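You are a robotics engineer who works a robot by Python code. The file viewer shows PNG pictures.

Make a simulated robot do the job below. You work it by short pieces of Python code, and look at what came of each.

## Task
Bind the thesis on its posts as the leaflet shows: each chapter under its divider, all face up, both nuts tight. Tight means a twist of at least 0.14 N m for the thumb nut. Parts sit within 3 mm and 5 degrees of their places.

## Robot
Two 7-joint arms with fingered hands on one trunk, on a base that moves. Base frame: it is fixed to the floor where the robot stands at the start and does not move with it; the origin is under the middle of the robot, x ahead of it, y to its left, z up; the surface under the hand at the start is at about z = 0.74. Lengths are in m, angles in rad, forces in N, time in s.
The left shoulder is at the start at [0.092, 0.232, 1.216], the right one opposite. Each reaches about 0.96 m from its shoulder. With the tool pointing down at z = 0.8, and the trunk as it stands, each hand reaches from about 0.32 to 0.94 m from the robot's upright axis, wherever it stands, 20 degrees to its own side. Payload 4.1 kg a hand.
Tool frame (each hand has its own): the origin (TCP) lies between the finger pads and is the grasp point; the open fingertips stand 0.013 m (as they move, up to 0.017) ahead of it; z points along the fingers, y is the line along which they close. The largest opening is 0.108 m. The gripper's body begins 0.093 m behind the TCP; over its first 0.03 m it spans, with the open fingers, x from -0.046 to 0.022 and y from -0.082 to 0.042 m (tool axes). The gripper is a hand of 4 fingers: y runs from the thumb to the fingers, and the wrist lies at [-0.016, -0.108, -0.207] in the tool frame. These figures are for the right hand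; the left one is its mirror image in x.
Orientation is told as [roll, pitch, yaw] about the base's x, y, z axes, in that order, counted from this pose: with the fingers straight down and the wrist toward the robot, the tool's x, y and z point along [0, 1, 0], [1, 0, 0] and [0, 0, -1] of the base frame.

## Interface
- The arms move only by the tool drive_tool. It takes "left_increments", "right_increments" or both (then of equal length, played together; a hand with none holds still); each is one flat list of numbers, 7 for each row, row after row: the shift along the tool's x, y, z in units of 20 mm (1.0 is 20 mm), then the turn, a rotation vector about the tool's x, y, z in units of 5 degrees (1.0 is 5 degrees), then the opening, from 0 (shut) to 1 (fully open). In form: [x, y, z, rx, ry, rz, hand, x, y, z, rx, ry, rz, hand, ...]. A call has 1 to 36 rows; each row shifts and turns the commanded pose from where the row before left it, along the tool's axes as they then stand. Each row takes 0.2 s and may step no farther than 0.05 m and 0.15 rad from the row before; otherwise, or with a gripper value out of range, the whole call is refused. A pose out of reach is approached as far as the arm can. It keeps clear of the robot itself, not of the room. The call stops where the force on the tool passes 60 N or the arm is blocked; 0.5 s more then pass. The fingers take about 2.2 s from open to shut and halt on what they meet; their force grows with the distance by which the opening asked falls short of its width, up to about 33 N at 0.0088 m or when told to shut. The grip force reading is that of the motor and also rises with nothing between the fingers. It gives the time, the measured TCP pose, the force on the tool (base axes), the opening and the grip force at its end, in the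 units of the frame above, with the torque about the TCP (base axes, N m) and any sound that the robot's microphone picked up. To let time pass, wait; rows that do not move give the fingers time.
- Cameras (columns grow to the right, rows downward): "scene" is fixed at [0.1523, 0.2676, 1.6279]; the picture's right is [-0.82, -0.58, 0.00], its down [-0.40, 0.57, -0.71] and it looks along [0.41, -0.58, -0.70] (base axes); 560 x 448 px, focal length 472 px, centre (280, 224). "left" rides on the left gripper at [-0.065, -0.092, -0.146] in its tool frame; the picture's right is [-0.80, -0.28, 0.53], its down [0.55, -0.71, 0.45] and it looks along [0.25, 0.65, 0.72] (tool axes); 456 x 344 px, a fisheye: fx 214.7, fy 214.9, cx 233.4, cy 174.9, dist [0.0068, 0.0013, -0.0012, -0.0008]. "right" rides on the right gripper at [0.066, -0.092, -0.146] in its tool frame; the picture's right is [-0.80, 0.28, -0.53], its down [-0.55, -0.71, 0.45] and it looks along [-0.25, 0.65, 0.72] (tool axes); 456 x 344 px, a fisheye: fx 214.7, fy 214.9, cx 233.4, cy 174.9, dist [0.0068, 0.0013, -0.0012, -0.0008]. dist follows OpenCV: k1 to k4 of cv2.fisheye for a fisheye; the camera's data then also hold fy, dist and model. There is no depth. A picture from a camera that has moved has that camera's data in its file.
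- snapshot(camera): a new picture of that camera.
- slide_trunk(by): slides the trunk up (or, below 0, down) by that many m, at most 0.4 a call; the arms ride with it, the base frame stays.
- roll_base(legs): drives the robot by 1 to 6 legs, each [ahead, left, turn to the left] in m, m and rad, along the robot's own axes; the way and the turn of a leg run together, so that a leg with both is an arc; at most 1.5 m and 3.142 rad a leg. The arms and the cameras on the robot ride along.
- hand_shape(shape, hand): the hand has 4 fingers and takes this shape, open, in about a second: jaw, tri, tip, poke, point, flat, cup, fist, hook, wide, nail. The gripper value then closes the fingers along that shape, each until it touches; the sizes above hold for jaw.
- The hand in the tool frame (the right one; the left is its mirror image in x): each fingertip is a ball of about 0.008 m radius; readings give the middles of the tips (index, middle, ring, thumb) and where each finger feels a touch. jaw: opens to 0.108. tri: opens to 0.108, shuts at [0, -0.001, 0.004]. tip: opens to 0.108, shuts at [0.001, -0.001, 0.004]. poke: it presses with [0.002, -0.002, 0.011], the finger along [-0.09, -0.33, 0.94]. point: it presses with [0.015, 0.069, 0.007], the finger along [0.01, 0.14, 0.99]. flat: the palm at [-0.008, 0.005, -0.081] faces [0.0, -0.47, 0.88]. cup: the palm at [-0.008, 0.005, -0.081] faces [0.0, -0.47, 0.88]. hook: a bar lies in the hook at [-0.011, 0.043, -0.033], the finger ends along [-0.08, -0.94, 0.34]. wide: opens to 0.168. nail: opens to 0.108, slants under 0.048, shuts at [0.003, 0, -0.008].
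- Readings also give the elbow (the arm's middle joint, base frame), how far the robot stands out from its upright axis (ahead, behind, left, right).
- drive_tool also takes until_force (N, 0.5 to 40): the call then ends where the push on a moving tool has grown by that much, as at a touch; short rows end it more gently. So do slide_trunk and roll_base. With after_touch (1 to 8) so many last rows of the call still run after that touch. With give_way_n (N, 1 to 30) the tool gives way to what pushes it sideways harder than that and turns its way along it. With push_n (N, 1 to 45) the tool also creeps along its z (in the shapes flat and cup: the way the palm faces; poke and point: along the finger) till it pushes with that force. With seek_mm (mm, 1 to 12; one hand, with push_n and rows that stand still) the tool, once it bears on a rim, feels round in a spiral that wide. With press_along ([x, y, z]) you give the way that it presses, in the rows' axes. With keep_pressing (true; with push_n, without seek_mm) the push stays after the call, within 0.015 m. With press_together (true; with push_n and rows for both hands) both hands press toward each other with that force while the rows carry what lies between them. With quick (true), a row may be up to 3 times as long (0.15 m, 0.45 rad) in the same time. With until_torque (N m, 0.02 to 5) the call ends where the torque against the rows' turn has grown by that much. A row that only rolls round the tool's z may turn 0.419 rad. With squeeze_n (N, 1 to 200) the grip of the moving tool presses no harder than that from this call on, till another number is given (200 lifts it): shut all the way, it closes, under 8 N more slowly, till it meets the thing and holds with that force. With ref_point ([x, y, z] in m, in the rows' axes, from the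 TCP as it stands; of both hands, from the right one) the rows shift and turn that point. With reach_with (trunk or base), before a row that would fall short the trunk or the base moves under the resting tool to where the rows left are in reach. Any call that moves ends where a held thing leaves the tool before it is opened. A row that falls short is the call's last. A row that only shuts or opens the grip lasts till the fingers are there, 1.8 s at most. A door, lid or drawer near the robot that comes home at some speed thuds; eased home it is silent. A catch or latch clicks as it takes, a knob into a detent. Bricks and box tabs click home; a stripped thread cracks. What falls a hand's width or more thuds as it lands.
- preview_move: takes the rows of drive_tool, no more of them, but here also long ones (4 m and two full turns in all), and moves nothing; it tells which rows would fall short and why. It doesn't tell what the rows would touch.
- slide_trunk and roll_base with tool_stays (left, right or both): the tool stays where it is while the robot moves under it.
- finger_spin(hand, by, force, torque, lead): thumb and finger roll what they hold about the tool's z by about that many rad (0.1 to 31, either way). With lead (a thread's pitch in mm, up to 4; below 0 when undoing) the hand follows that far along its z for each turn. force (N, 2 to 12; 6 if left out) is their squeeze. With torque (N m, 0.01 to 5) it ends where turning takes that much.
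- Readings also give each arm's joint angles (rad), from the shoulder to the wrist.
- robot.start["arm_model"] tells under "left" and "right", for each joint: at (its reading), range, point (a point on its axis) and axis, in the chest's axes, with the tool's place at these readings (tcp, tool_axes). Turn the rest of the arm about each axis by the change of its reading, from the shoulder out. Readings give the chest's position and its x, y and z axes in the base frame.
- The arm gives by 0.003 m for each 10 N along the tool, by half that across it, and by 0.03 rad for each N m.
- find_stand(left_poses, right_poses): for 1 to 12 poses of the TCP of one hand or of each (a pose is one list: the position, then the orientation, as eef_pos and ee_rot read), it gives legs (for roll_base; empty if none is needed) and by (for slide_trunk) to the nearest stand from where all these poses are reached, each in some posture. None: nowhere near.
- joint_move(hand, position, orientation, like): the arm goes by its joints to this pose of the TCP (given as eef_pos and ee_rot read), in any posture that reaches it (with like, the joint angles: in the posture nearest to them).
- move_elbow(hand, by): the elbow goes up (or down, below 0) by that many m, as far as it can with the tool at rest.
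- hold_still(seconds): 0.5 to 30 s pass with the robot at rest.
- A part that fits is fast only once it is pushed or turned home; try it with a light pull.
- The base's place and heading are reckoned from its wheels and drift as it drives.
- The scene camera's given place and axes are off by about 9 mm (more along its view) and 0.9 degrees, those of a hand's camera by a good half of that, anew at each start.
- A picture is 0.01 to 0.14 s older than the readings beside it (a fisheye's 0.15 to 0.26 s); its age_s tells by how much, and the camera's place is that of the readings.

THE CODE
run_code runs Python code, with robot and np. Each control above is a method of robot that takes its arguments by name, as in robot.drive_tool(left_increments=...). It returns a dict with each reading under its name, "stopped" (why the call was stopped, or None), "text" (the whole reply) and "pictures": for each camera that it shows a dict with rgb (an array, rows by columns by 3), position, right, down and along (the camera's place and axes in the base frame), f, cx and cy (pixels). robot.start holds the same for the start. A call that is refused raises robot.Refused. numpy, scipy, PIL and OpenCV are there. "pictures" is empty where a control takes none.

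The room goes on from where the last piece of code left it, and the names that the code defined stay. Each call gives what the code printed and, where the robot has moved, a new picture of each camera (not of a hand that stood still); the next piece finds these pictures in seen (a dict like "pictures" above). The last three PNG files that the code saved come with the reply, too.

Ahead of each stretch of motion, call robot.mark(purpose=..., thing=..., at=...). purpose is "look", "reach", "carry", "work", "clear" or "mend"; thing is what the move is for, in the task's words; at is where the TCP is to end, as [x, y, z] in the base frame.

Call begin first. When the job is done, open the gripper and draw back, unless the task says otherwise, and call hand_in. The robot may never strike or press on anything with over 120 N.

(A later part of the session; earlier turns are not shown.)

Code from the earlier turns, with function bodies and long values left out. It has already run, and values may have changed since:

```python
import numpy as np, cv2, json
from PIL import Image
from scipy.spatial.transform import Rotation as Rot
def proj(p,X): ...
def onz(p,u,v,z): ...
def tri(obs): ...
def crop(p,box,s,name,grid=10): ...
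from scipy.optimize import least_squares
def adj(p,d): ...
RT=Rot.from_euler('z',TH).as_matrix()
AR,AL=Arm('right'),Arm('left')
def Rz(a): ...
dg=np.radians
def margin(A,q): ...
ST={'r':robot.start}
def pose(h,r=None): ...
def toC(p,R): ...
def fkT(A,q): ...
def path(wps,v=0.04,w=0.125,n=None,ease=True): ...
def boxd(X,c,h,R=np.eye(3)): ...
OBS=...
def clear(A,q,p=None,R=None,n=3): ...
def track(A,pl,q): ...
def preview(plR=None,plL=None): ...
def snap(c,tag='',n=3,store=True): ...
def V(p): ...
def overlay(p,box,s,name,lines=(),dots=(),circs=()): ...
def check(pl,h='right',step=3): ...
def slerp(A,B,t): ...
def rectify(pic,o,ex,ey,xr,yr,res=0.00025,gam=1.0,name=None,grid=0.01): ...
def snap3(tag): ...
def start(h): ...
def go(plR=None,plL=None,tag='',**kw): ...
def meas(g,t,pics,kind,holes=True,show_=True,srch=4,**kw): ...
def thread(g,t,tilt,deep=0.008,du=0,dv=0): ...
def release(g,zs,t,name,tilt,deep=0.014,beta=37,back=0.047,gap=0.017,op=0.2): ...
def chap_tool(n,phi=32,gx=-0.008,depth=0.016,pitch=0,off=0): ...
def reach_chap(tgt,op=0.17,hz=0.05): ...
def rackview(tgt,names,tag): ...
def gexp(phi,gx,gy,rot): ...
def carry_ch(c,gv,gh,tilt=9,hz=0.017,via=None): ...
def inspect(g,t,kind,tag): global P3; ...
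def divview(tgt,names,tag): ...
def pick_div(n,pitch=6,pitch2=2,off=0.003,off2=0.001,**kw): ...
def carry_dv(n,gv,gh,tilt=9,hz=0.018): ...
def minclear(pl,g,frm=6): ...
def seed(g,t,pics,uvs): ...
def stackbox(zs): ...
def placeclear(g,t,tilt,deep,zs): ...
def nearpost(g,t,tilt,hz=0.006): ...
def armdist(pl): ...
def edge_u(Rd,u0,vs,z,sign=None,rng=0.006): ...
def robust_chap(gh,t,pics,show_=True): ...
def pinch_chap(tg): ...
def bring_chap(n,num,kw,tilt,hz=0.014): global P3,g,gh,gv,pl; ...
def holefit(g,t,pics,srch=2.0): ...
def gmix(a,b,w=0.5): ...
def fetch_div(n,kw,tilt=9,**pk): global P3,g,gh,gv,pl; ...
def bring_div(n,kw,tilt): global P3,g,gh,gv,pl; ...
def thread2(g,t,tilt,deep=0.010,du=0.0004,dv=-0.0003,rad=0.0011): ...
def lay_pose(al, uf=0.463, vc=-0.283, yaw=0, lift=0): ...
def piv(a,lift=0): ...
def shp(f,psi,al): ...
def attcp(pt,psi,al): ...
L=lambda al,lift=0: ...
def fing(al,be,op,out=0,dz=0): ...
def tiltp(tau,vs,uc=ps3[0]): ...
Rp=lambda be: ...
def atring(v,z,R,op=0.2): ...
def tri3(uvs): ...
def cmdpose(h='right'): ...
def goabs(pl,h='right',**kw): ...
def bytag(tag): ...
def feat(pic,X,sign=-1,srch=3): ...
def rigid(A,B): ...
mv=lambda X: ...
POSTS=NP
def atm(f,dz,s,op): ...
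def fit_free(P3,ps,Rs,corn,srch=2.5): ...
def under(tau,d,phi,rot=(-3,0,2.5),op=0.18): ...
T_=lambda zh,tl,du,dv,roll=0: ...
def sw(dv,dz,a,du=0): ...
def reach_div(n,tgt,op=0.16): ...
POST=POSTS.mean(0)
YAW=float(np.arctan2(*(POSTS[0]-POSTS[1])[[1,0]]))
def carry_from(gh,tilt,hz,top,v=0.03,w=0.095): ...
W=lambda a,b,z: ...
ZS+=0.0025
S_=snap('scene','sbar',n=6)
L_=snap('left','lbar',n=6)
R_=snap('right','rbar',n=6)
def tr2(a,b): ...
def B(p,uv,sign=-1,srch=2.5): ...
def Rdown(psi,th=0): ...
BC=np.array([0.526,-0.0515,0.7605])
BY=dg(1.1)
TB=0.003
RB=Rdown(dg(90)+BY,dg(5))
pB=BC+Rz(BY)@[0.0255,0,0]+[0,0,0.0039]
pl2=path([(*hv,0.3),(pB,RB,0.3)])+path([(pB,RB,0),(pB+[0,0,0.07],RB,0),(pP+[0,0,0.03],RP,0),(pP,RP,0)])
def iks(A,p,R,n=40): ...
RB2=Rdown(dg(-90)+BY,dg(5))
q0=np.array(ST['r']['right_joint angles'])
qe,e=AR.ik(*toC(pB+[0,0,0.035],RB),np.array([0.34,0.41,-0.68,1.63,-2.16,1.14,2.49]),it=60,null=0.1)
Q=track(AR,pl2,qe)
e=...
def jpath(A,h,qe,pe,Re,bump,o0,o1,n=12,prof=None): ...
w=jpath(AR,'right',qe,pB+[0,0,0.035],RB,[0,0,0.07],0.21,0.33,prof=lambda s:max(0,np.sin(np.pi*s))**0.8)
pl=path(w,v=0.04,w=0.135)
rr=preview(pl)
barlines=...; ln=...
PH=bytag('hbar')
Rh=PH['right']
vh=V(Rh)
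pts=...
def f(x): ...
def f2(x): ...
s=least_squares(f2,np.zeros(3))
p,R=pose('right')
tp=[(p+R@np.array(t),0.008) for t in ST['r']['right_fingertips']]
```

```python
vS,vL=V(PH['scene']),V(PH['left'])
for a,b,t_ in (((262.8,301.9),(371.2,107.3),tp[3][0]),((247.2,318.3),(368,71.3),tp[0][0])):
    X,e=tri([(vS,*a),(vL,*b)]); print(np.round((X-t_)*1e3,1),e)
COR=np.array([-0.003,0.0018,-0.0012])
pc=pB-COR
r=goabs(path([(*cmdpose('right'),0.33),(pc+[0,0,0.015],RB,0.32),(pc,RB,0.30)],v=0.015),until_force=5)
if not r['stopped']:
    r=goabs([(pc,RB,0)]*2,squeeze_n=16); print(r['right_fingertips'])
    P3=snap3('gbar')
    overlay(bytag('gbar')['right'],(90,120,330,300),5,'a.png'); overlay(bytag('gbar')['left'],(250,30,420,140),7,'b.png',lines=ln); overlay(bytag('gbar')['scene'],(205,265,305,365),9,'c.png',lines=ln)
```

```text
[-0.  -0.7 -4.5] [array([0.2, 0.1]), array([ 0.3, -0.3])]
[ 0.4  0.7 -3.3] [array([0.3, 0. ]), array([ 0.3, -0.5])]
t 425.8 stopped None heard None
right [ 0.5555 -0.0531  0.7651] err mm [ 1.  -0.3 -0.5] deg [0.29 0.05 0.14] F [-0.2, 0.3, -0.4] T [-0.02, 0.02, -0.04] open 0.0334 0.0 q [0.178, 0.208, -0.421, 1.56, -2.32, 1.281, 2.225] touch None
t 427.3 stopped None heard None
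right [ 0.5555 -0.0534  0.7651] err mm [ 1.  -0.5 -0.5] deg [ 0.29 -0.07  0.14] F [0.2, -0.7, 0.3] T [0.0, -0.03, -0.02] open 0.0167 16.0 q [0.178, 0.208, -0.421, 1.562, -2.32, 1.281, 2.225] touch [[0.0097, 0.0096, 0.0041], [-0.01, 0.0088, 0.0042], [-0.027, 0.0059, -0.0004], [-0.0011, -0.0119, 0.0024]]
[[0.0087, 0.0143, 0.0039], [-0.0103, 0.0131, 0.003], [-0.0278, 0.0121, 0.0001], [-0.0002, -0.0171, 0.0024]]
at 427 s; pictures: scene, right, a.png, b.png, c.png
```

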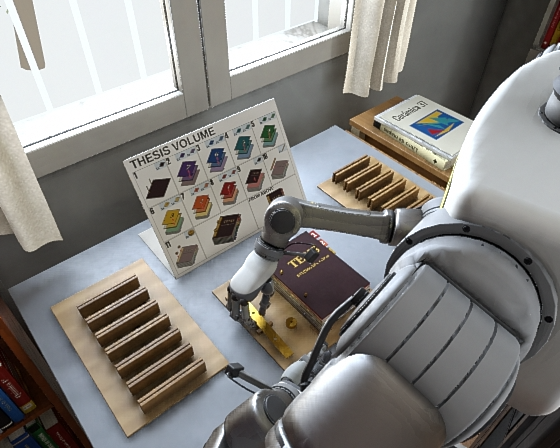

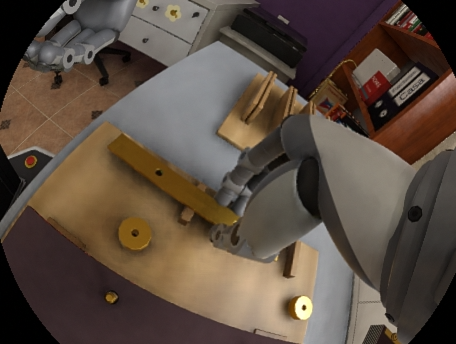

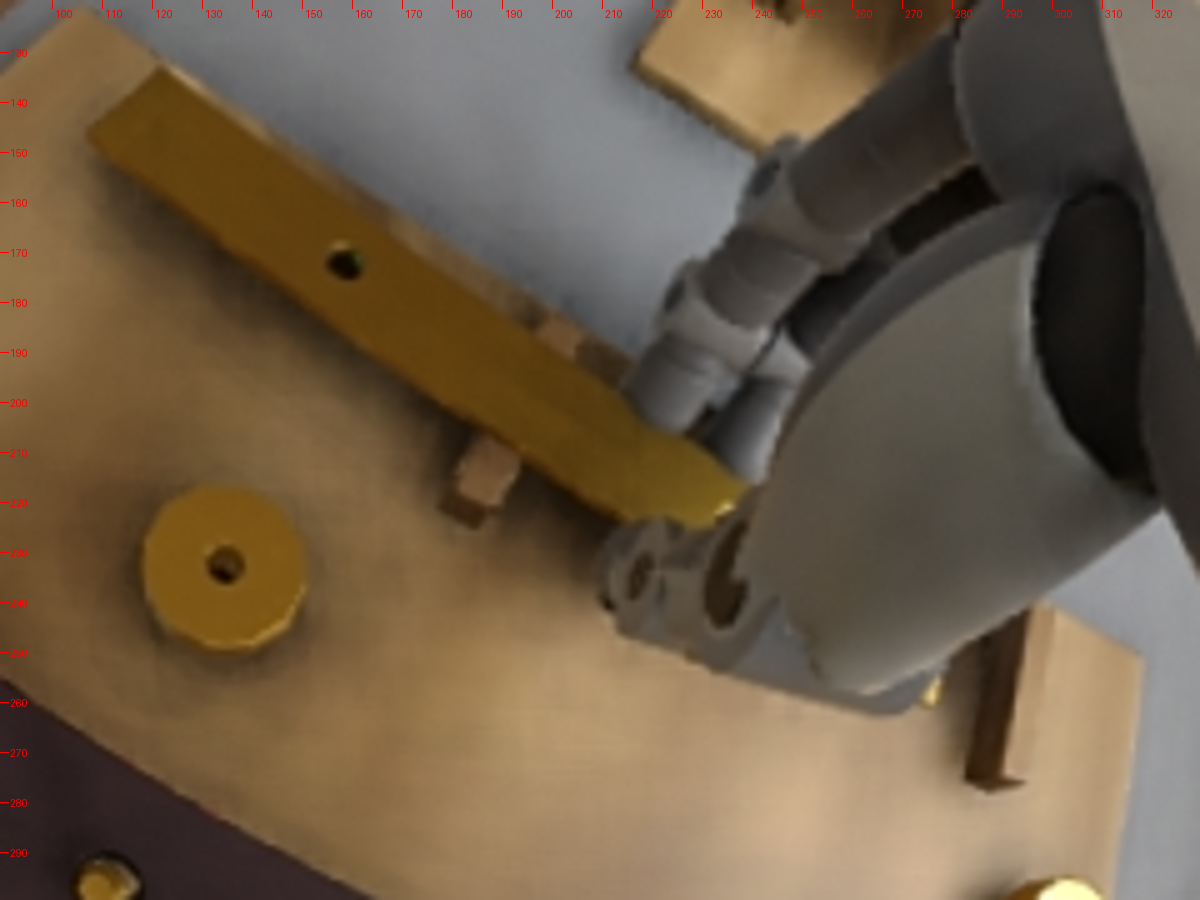

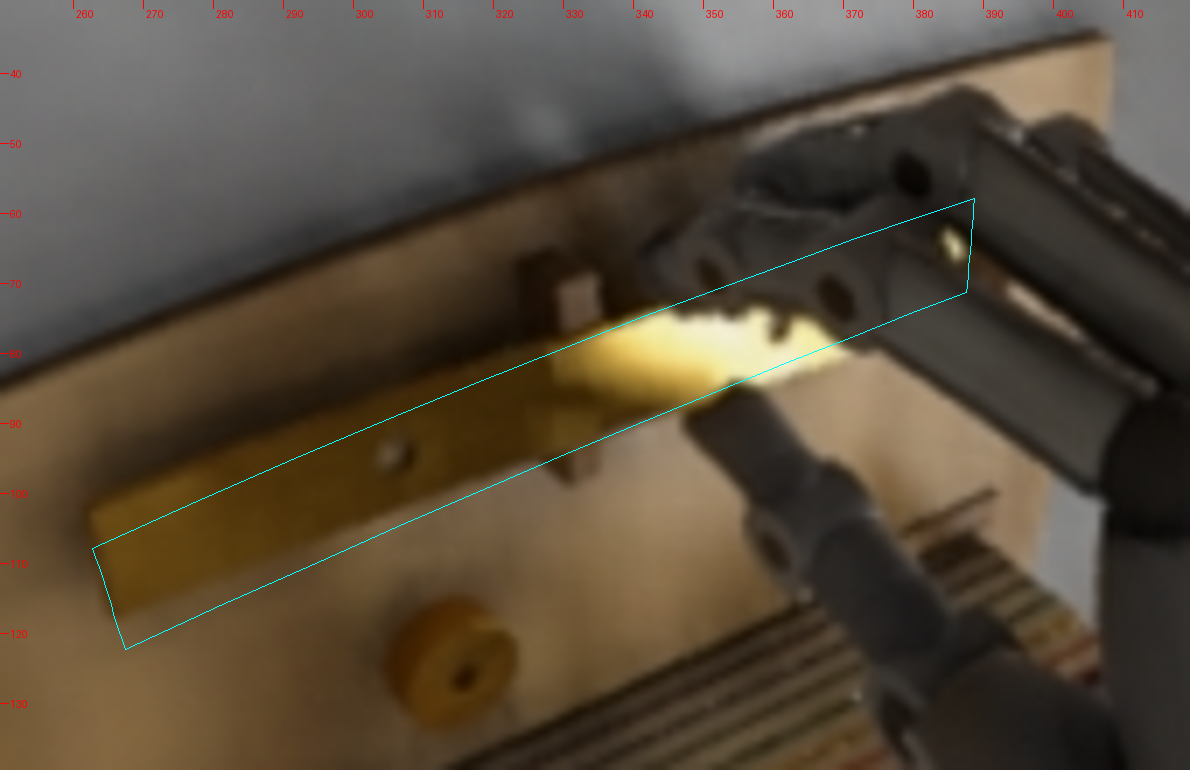

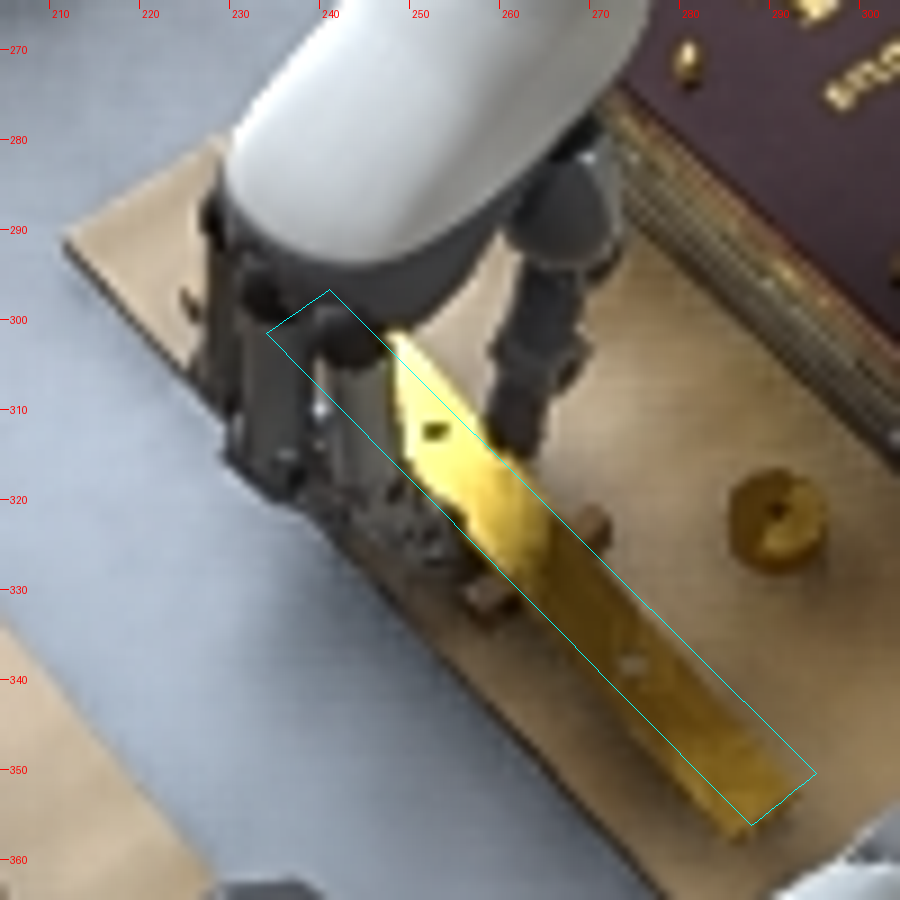

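```python
def fit_bar(c,Rb,obs,vs,prior=(0.004,0.05)):
    def f(x):
        Rr=Rot.from_rotvec(x[3:]).as_matrix()@Rb
        return np.concatenate([(proj(vs[k],c+x[:3]+Rr@np.array(X))-np.array(uv))/sg for k,X,uv,sg in obs]+[x[:3]/prior[0],x[3:]/np.array([0.02,prior[1],0.2])])
    s=least_squares(f,np.zeros(6),x_scale=[1e-3]*3+[1e-2]*3); return c+s.x[:3],Rot.from_rotvec(s.x[3:]).as_matrix()@Rb,np.round(s.fun[:-6],1)
G=bytag('gbar'); vs={k:V(p_) for k,p_ in G.items()}
wp=[(np.array([0.4955,-0.1026,0.761]),(134.5,232.8)),(np.array([0.6605,-0.0997,0.7604]),B(G['right'],(302,307))),(np.array([0.5033,-0.1502,0.8138]),(109.5,296.5))]
def fixcam(v,wp,sr=0.004):
    f=lambda x:np.concatenate([(proj(adj(v,x),X)-np.array(uv))/0.4 for X,uv in wp]+[x[3:]/sr,x[:3]/0.004])
    s=least_squares(f,np.zeros(6),x_scale=1e-3); q=adj(v,s.x); print('cam shift',np.round((q['position']-v['position'])*1e3,1),np.round(s.x[3:]*1e3,1),np.round(s.fun[:-6]*0.4,1)); return q
vs['right']=fixcam(vs['right'],wp)
z=TB/2
obs=[('right',(-0.09,0.01,z),(121.7,132.5),.6),('right',(-0.09,-0.01,z),(107.3,145.3),.6),('right',(-0.04,0,z),(158.3,171.6),.4),('left',(-0.09,0.01,z),(262.3,103),.7),('left',(-0.09,-0.01,z),(265.8,118),.7),('left',(-0.04,0,z),(305.7,94.4),.4),('scene',(0.04,0,z),(252.8,312.3),.4),('scene',(-0.04,0,z),(274.8,338.3),.4)]
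cb,Rbar,e=fit_bar(BC,Rz(BY),obs,vs); print(cb,np.degrees(Rot.from_matrix(Rbar).as_rotvec()),e)
p,R=pose('right'); gb=(R.T@(cb-p),R.T@Rbar); print(gb[0])
def bar_tool(c,Rb,gb): Rt=Rb@gb[1].T; return c-Rt@gb[0],Rt
```

```text
cam shift [-2.3 -0.4 -1. ] [-2.6 -2.8 -2.2] [ 0.8 -0.1 -0.3 -0.2 -0.5  0.2]
[ 0.5246 -0.0508  0.7614] [ 0.049   0.5766 -3.3989] [ 0.7 -0.1 -0.3  0.3  1.3  0.5 -1.5 -0.3 -1.5  0.8  0.7  1.3  0.3  1.3 -0.5  0.1]
[0.0304 0.0032 0.0063]
at 427 s; pictures: none, as the robot has not moved
```

```python
OBS.pop('bar',None)
p0,R0=cmdpose('right')
tH=bar_tool(np.array([POST[0],POST[1],POST[2]+TB/2+0.007]),Rz(YAW),gb)
w=[(p0,R0,0),(p0+[0,0,0.03],R0,0),(p0+[0.003,-0.018,0.068],slerp(R0,tH[1],0.3),0),(tH[0]+[-0.004,0.035,0.02],slerp(R0,tH[1],0.8),0),(tH[0]+[0,0.006,0.012],tH[1],0),(*tH,0)]
pl=path(w,v=0.02,w=0.1); print(len(pl)); check(pl,step=2)
for x in pl: 
    c_=x[0]+x[1]@gb[0]; print(c_,round(float(boxd(c_+np.array([0,-0.01,0]),*OBS['stack'])),3),round(float(boxd(x[0]+x[1]@[0,-0.017,0.003],*OBS['stack'])-0.008),3),round(float(boxd(x[0]+x[1]@[0,-0.017,0.003],*OBS['posts'])-0.008),3))
rr=preview(pl)
if 'every row' in rr['text']:
    robot.mark(purpose='carry',thing='brass bar',at=list(RT@(tH[0]-[0,0,0.014])))
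    r=goabs(pl); print(r['right_fingertips'])
    P3=snap3('hovbar'); G=bytag('hovbar')
    p,R=pose('right'); ln,dt=barlines(p+R@gb[0],R@gb[1])
    overlay(G['right'],(90,120,330,300),5,'a.png',lines=ln,dots=dt); overlay(G['left'],(290,110,440,220),8,'b.png',lines=ln,dots=dt); overlay(G['scene'],(245,230,345,330),9,'c.png',lines=ln,dots=dt)
```

```text
11
0 [ 0.5543 -0.0524  0.7721] [ 0.19  0.22 -0.43  1.57 -2.31  1.28  2.25] 0.0 [(0.03, 'thenar', 'posts'), (0.031, 'thenar', 'stack')]
2 [ 0.5545 -0.0536  0.8041] [ 0.22  0.26 -0.45  1.65 -2.29  1.33  2.34] 0.0 [(0.049, 'thenar', 'posts'), (0.055, 'thenar', 'stack')]
4 [ 0.5575 -0.0717  0.8339] [ 0.25  0.32 -0.45  1.73 -2.23  1.38  2.38] 0.0 [(0.065, 'thenar', 'posts'), (0.076, 'cam', 'lhand')]
6 [ 0.5673 -0.1038  0.8452] [ 0.25  0.4  -0.43  1.76 -2.14  1.38  2.35] 0.0 [(0.071, 'thenar', 'posts'), (0.086, 'thenar', 'stack')]
8 [ 0.5737 -0.1382  0.8419] [ 0.23  0.48 -0.43  1.76 -2.06  1.36  2.3 ] 0.0 [(0.063, 'pipI', 'posts'), (0.068, 'pipR', 'posts')]
10 [ 0.5742 -0.151   0.8263] [ 0.21  0.52 -0.44  1.73 -2.04  1.31  2.26] 0.0 [(0.043, 'pipI', 'posts'), (0.049, 'pipM', 'posts')]
[ 0.5234 -0.0498  0.7685] 0.078 0.061 0.069
[ 0.5234 -0.0498  0.7827] 0.078 0.061 0.069
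[ 0.5236 -0.0511  0.8004] 0.077 0.06 0.068
[ 0.5246 -0.058   0.8168] 0.072 0.055 0.061
[ 0.5266 -0.0697  0.8301] 0.066 0.051 0.052
[ 0.5312 -0.0856  0.8372] 0.057 0.043 0.041
[ 0.5363 -0.1025  0.8413] 0.049 0.038 0.03
[ 0.5402 -0.1201  0.8421] 0.043 0.035 0.022
[ 0.5428 -0.1374  0.8379] 0.038 0.031 0.017
[ 0.5433 -0.1479  0.829 ] 0.029 0.022 0.013
[ 0.5433 -0.1503  0.8223] 0.023 0.016 0.01
every row is in reach
right fingertips at the last pose, as now bent (base frame): [[0.51, -0.274, 0.824], [0.529, -0.278, 0.822], [0.546, -0.283, 0.825], [0.514, -0.306, 0.824]]
t 430.8 stopped None heard None
right [ 0.5768 -0.1486  0.8272] err mm [2.6 2.4 0.9] deg [ 0.24  0.19 -0.1 ] F [0.0, -0.2, 0.4] T [-0.03, -0.01, -0.01] open 0.0159 16.0 q [0.152, 0.394, -0.305, 1.749, -2.133, 1.44, 2.189] touch [[0.0091, 0.0096, 0.0047], [-0.0082, 0.0088, 0.0043], [-0.0267, 0.0064, -0.0001], [-0.001, -0.0125, 0.0028]]
[[0.0087, 0.0143, 0.0039], [-0.0103, 0.0131, 0.003], [-0.0273, 0.0116, -0.0004], [-0.0002, -0.0171, 0.0024]]
at 431 s; pictures: scene, right, left, a.png, b.png, c.png
```

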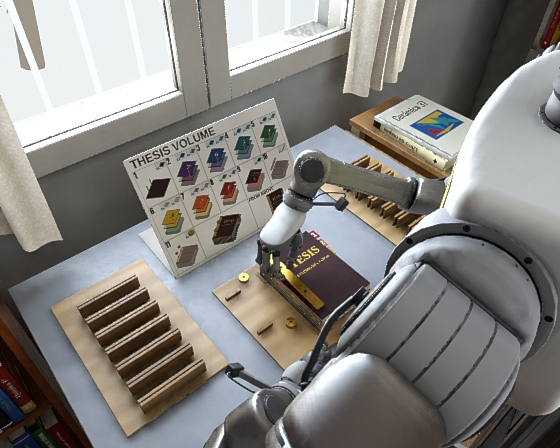

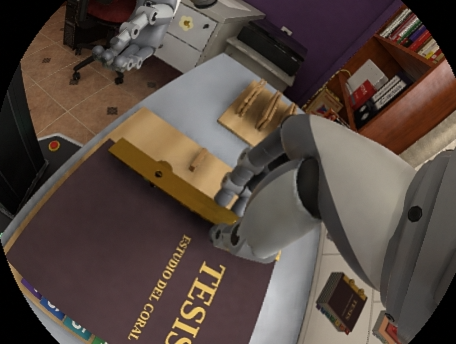

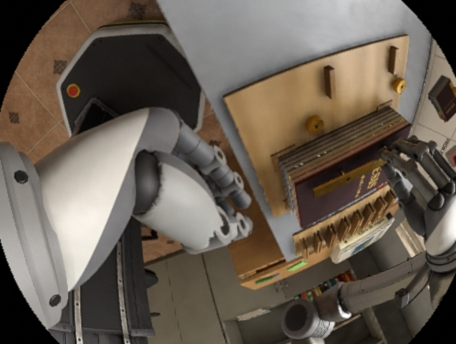

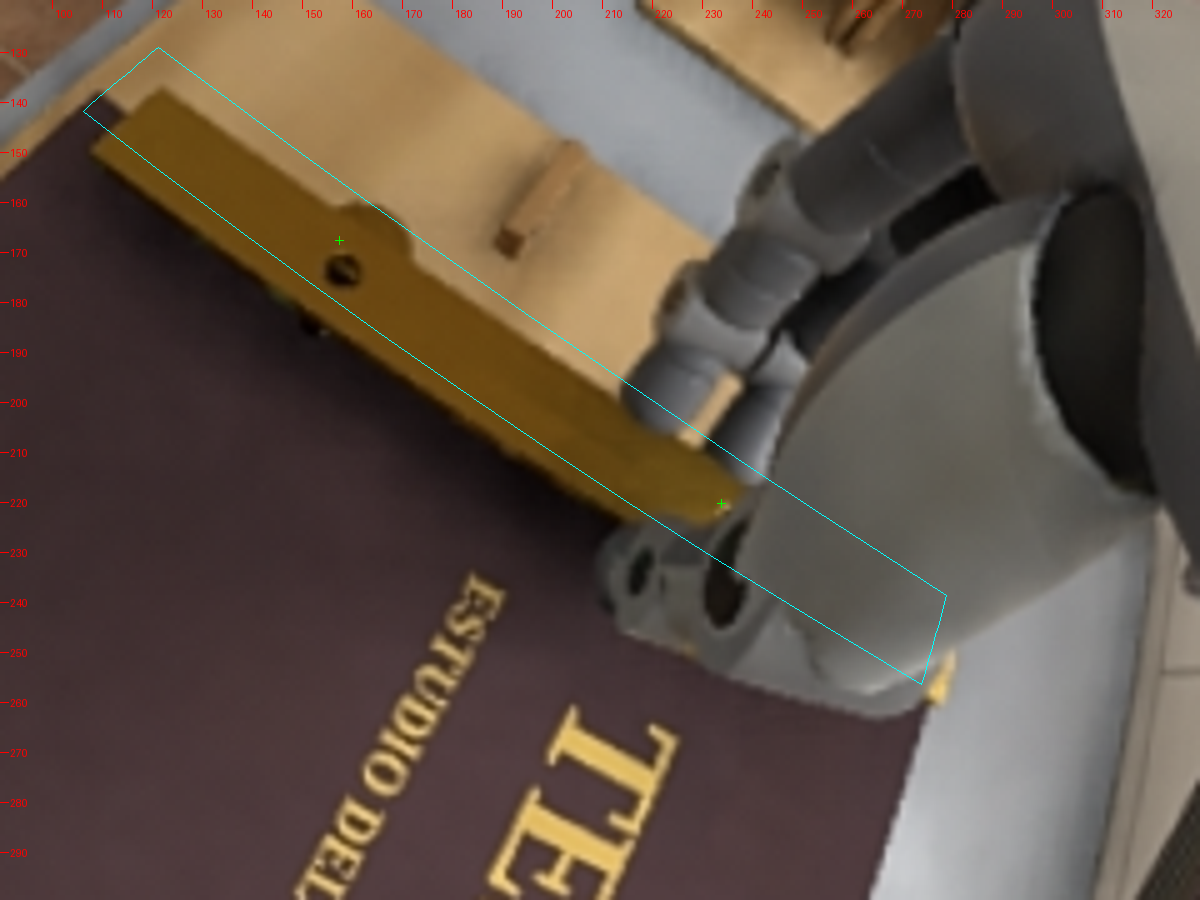

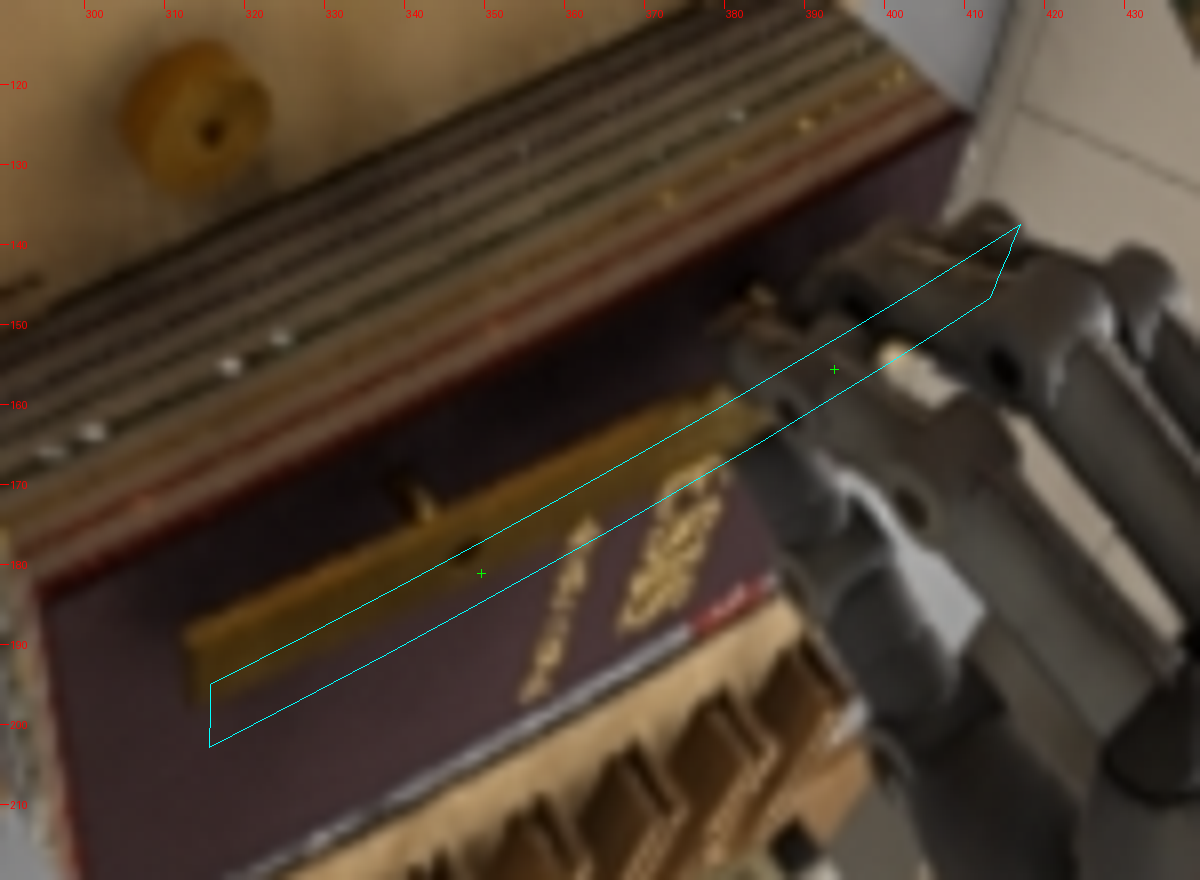

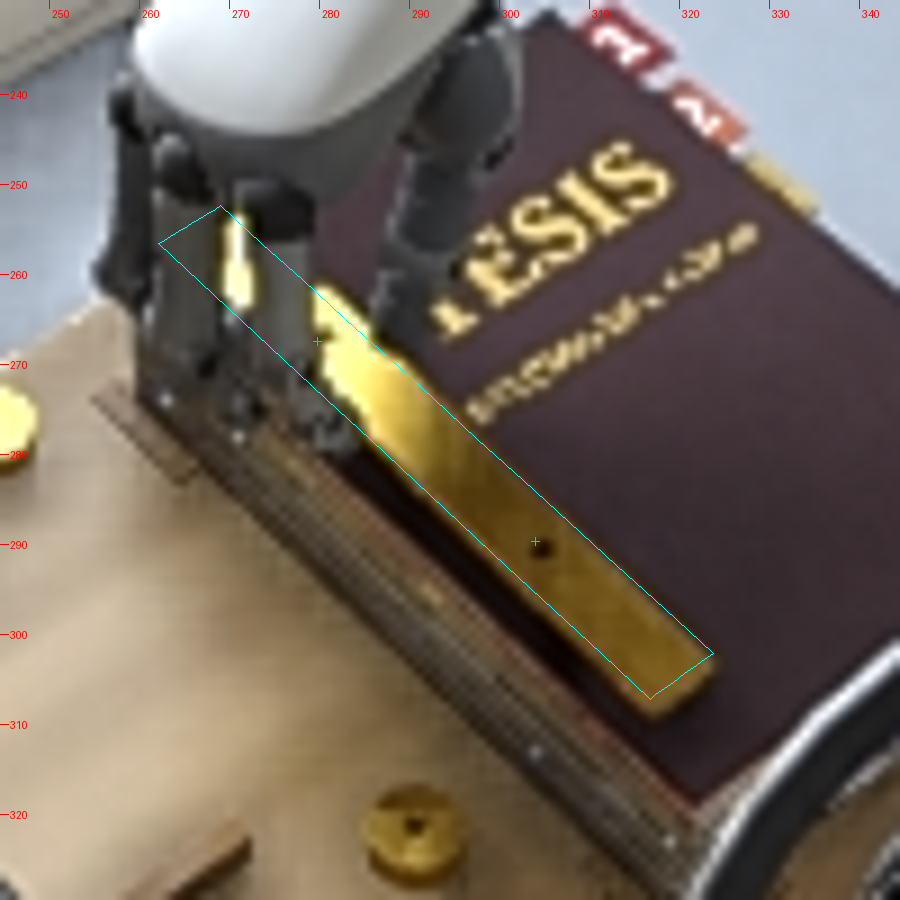

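```python
def gam(p,g_=0.6):
    q=dict(p); q['rgb']=(np.clip(p['f32']/255,0,1)**g_*255).astype(np.uint8); return q
G={c:snap(c,'hovbar2',n=8) for c in('right','left','scene')}
crop(gam(G['right']),(100,128,180,195),15,'a.png',grid=5); crop(gam(G['left']),(305,138,395,205),14,'b.png',grid=5); crop(gam(G['scene']),(272,255,332,315),16,'c.png',grid=5)
```

```text
at 431 s; pictures: a.png, b.png, c.png
```

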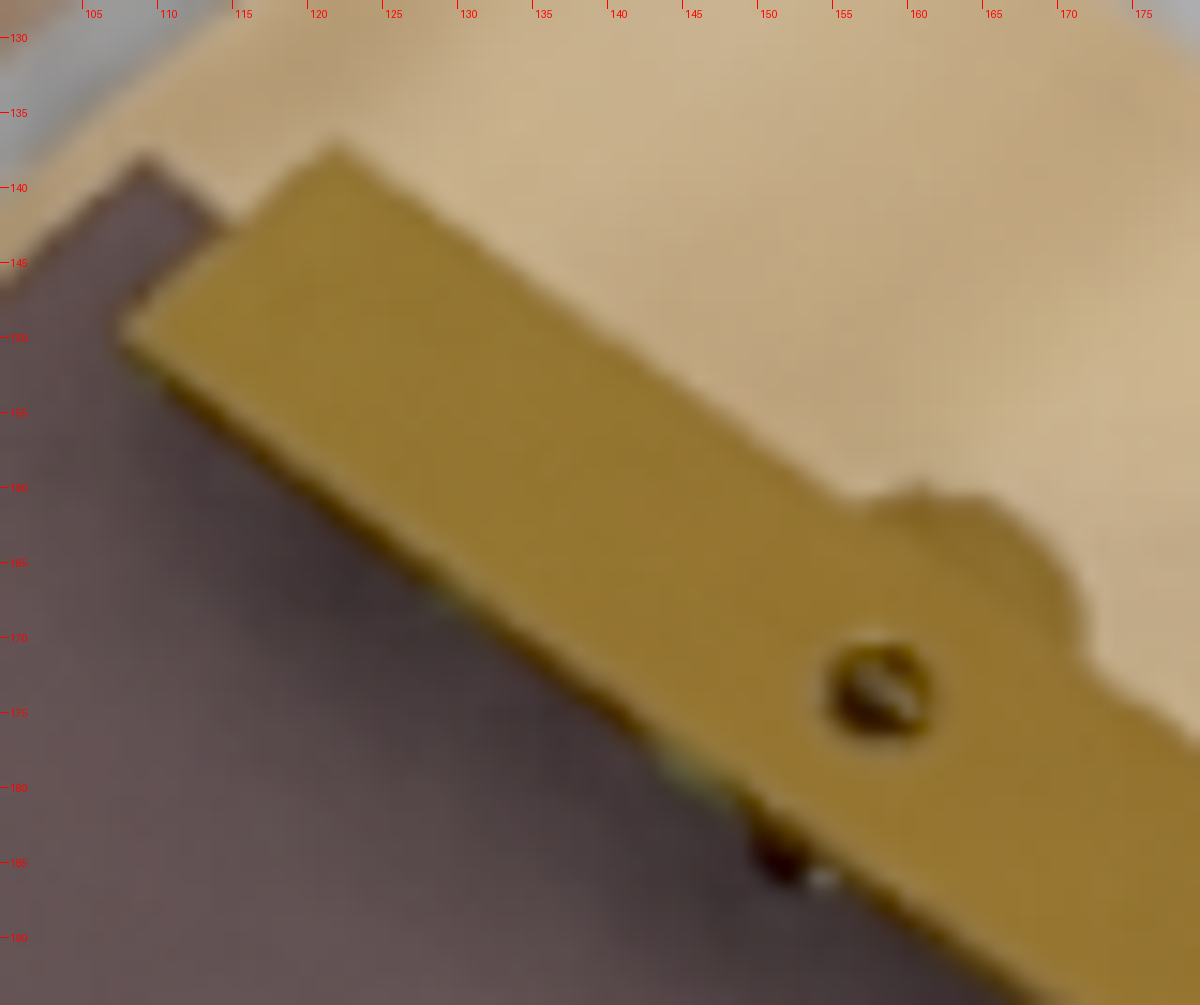

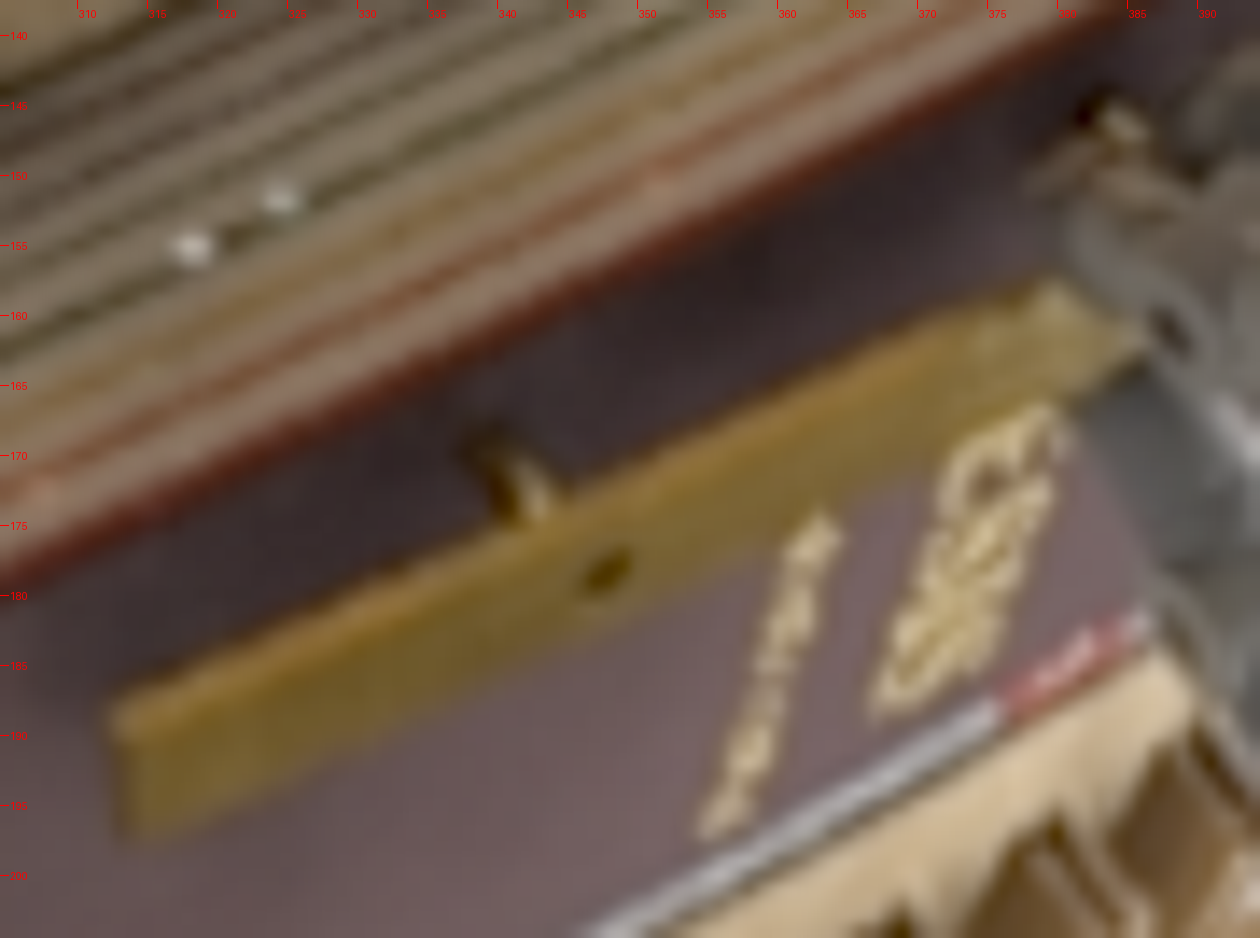

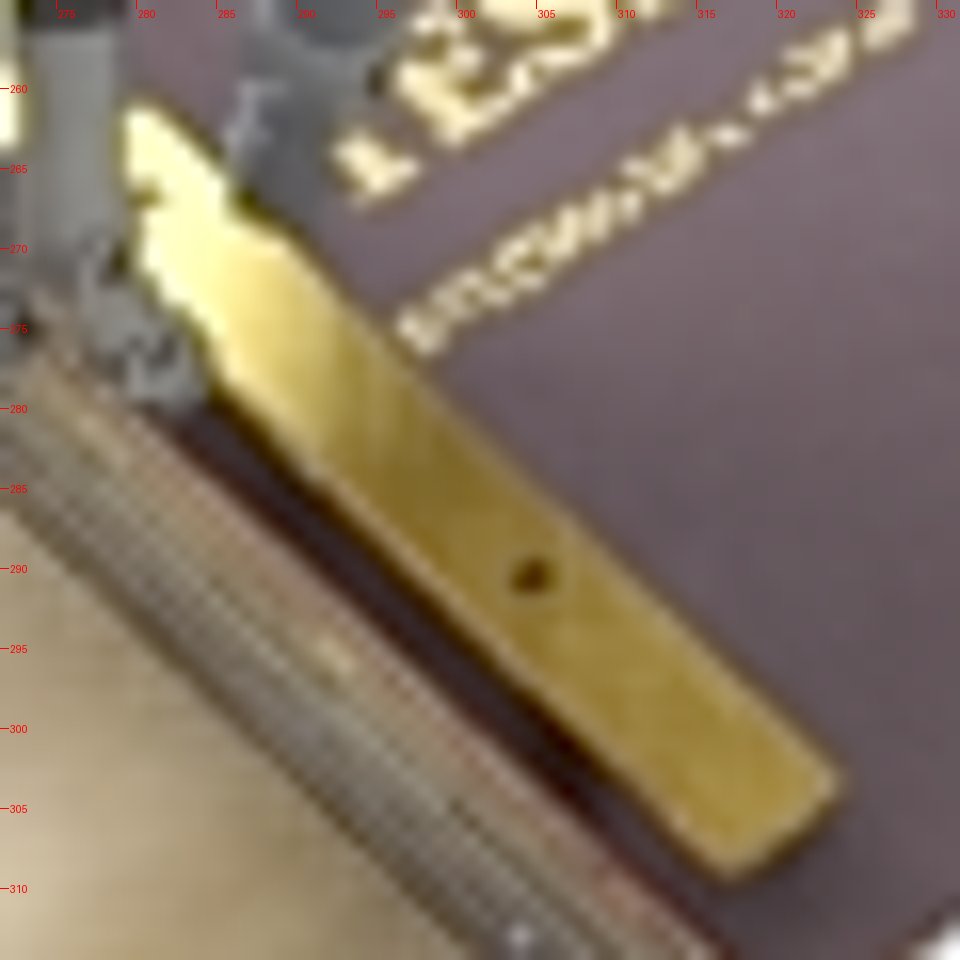

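```python
vs={k:V(p_) for k,p_ in G.items()}
# register the cover's lettering between the earlier and the present hand picture
def gimg(im): return cv2.GaussianBlur(np.asarray(im).astype(np.float32)[...,0],(0,0),1.5)
o=np.array([0,0,ZS]); ex,ey=np.array([1,0,0.]),np.array([0,1,0.])
Ia=rectify(R_,o,ex,ey,(0.43,0.66),(-0.295,-0.13),res=0.0003); Ib=rectify(G['right'],o,ex,ey,(0.43,0.66),(-0.295,-0.13),res=0.0003); Ic=rectify(S_,o,ex,ey,(0.43,0.66),(-0.295,-0.13),res=0.0003); Id=rectify(bytag('hbar')['right'],o,ex,ey,(0.43,0.66),(-0.295,-0.13),res=0.0003)
M=Image.new('RGB',(Ia.width*2,Ia.height*2)); M.paste(Ia,(0,0)); M.paste(Ib,(Ia.width,0)); M.paste(Ic,(0,Ia.height)); M.paste(Id,(Ia.width,Ia.height)); M.save('a.png')
def postlines(P,z0,z1,r=0.0025,v=None):
    d=np.array([P[0],P[1],z1])-v['position']; n=np.array([-d[1],d[0],0]); n/=np.linalg.norm(n); a=np.linspace(0,2*np.pi,13)
    L=[(np.array([P[0],P[1],z0])+s*r*n,np.array([P[0],P[1],z1])+s*r*n) for s in(1,-1)]
    c=[np.array([P[0]+r*np.cos(t),P[1]+r*np.sin(t),z1]) for t in a]; return L+[(c[i],c[i+1]) for i in range(12)]
ims=[]
for p_ in (S_,L_,R_):
    for P in POSTS:
        v=V(p_); c=proj(v,np.array([P[0],P[1],0.807])).astype(int)
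        ims.append(overlay(gam(p_),(c[0]-10,c[1]-10,c[0]+10,c[1]+10),20,None,lines=postlines(P,ZS,0.8138,v=v)))
M=Image.new('RGB',(1200,800))
for i,im in enumerate(ims): M.paste(im,((i//2)*400,(i%2)*400))
M.save('b.png'); print(POSTS)
obs=[('left',(-0.09,0.01,-z),(312.2,188.2),.6),('left',(-0.09,-0.01,z),(313.6,198.3),.8),('left',(-0.04,0,z),(347.8,178.3),.3),('scene',(0.04,0,z),(280.3,266.7),.7),('scene',(-0.04,0,z),(304.7,290.5),.3),('scene',(-0.09,0.01,z),(317.2,309.4),.5),('scene',(-0.09,-0.01,z),(324.2,303.4),.5)]
p,R=pose('right'); cb,Rbar,e=fit_bar(p+R@gb[0],R@gb[1],obs,vs,prior=(0.006,0.08)); print(cb,np.degrees(Rot.from_matrix(Rbar).as_rotvec()),e)
print([np.round((cb+Rbar@[x,0,-z]-np.array([P[0],P[1],0.8138]))*1e3,1) for x,P in zip((0.04,-0.04),POSTS)])
```

```text
[[ 0.5832 -0.1503  0.8138]
 [ 0.5033 -0.1502  0.8138]]
[ 0.547  -0.1502  0.8198] [ 0.0075 -3.239   0.096 ] [-0.3 -0.2 -0.4 -0.4 -0.7  0.6 -0.1  0.5 -0.9 -0.2 -0.3 -1.6 -0.4  0.1]
[array([3.8, 0.3, 6.8]), array([ 3.8, -0. ,  2.3])]
at 431 s; pictures: a.png, b.png
```

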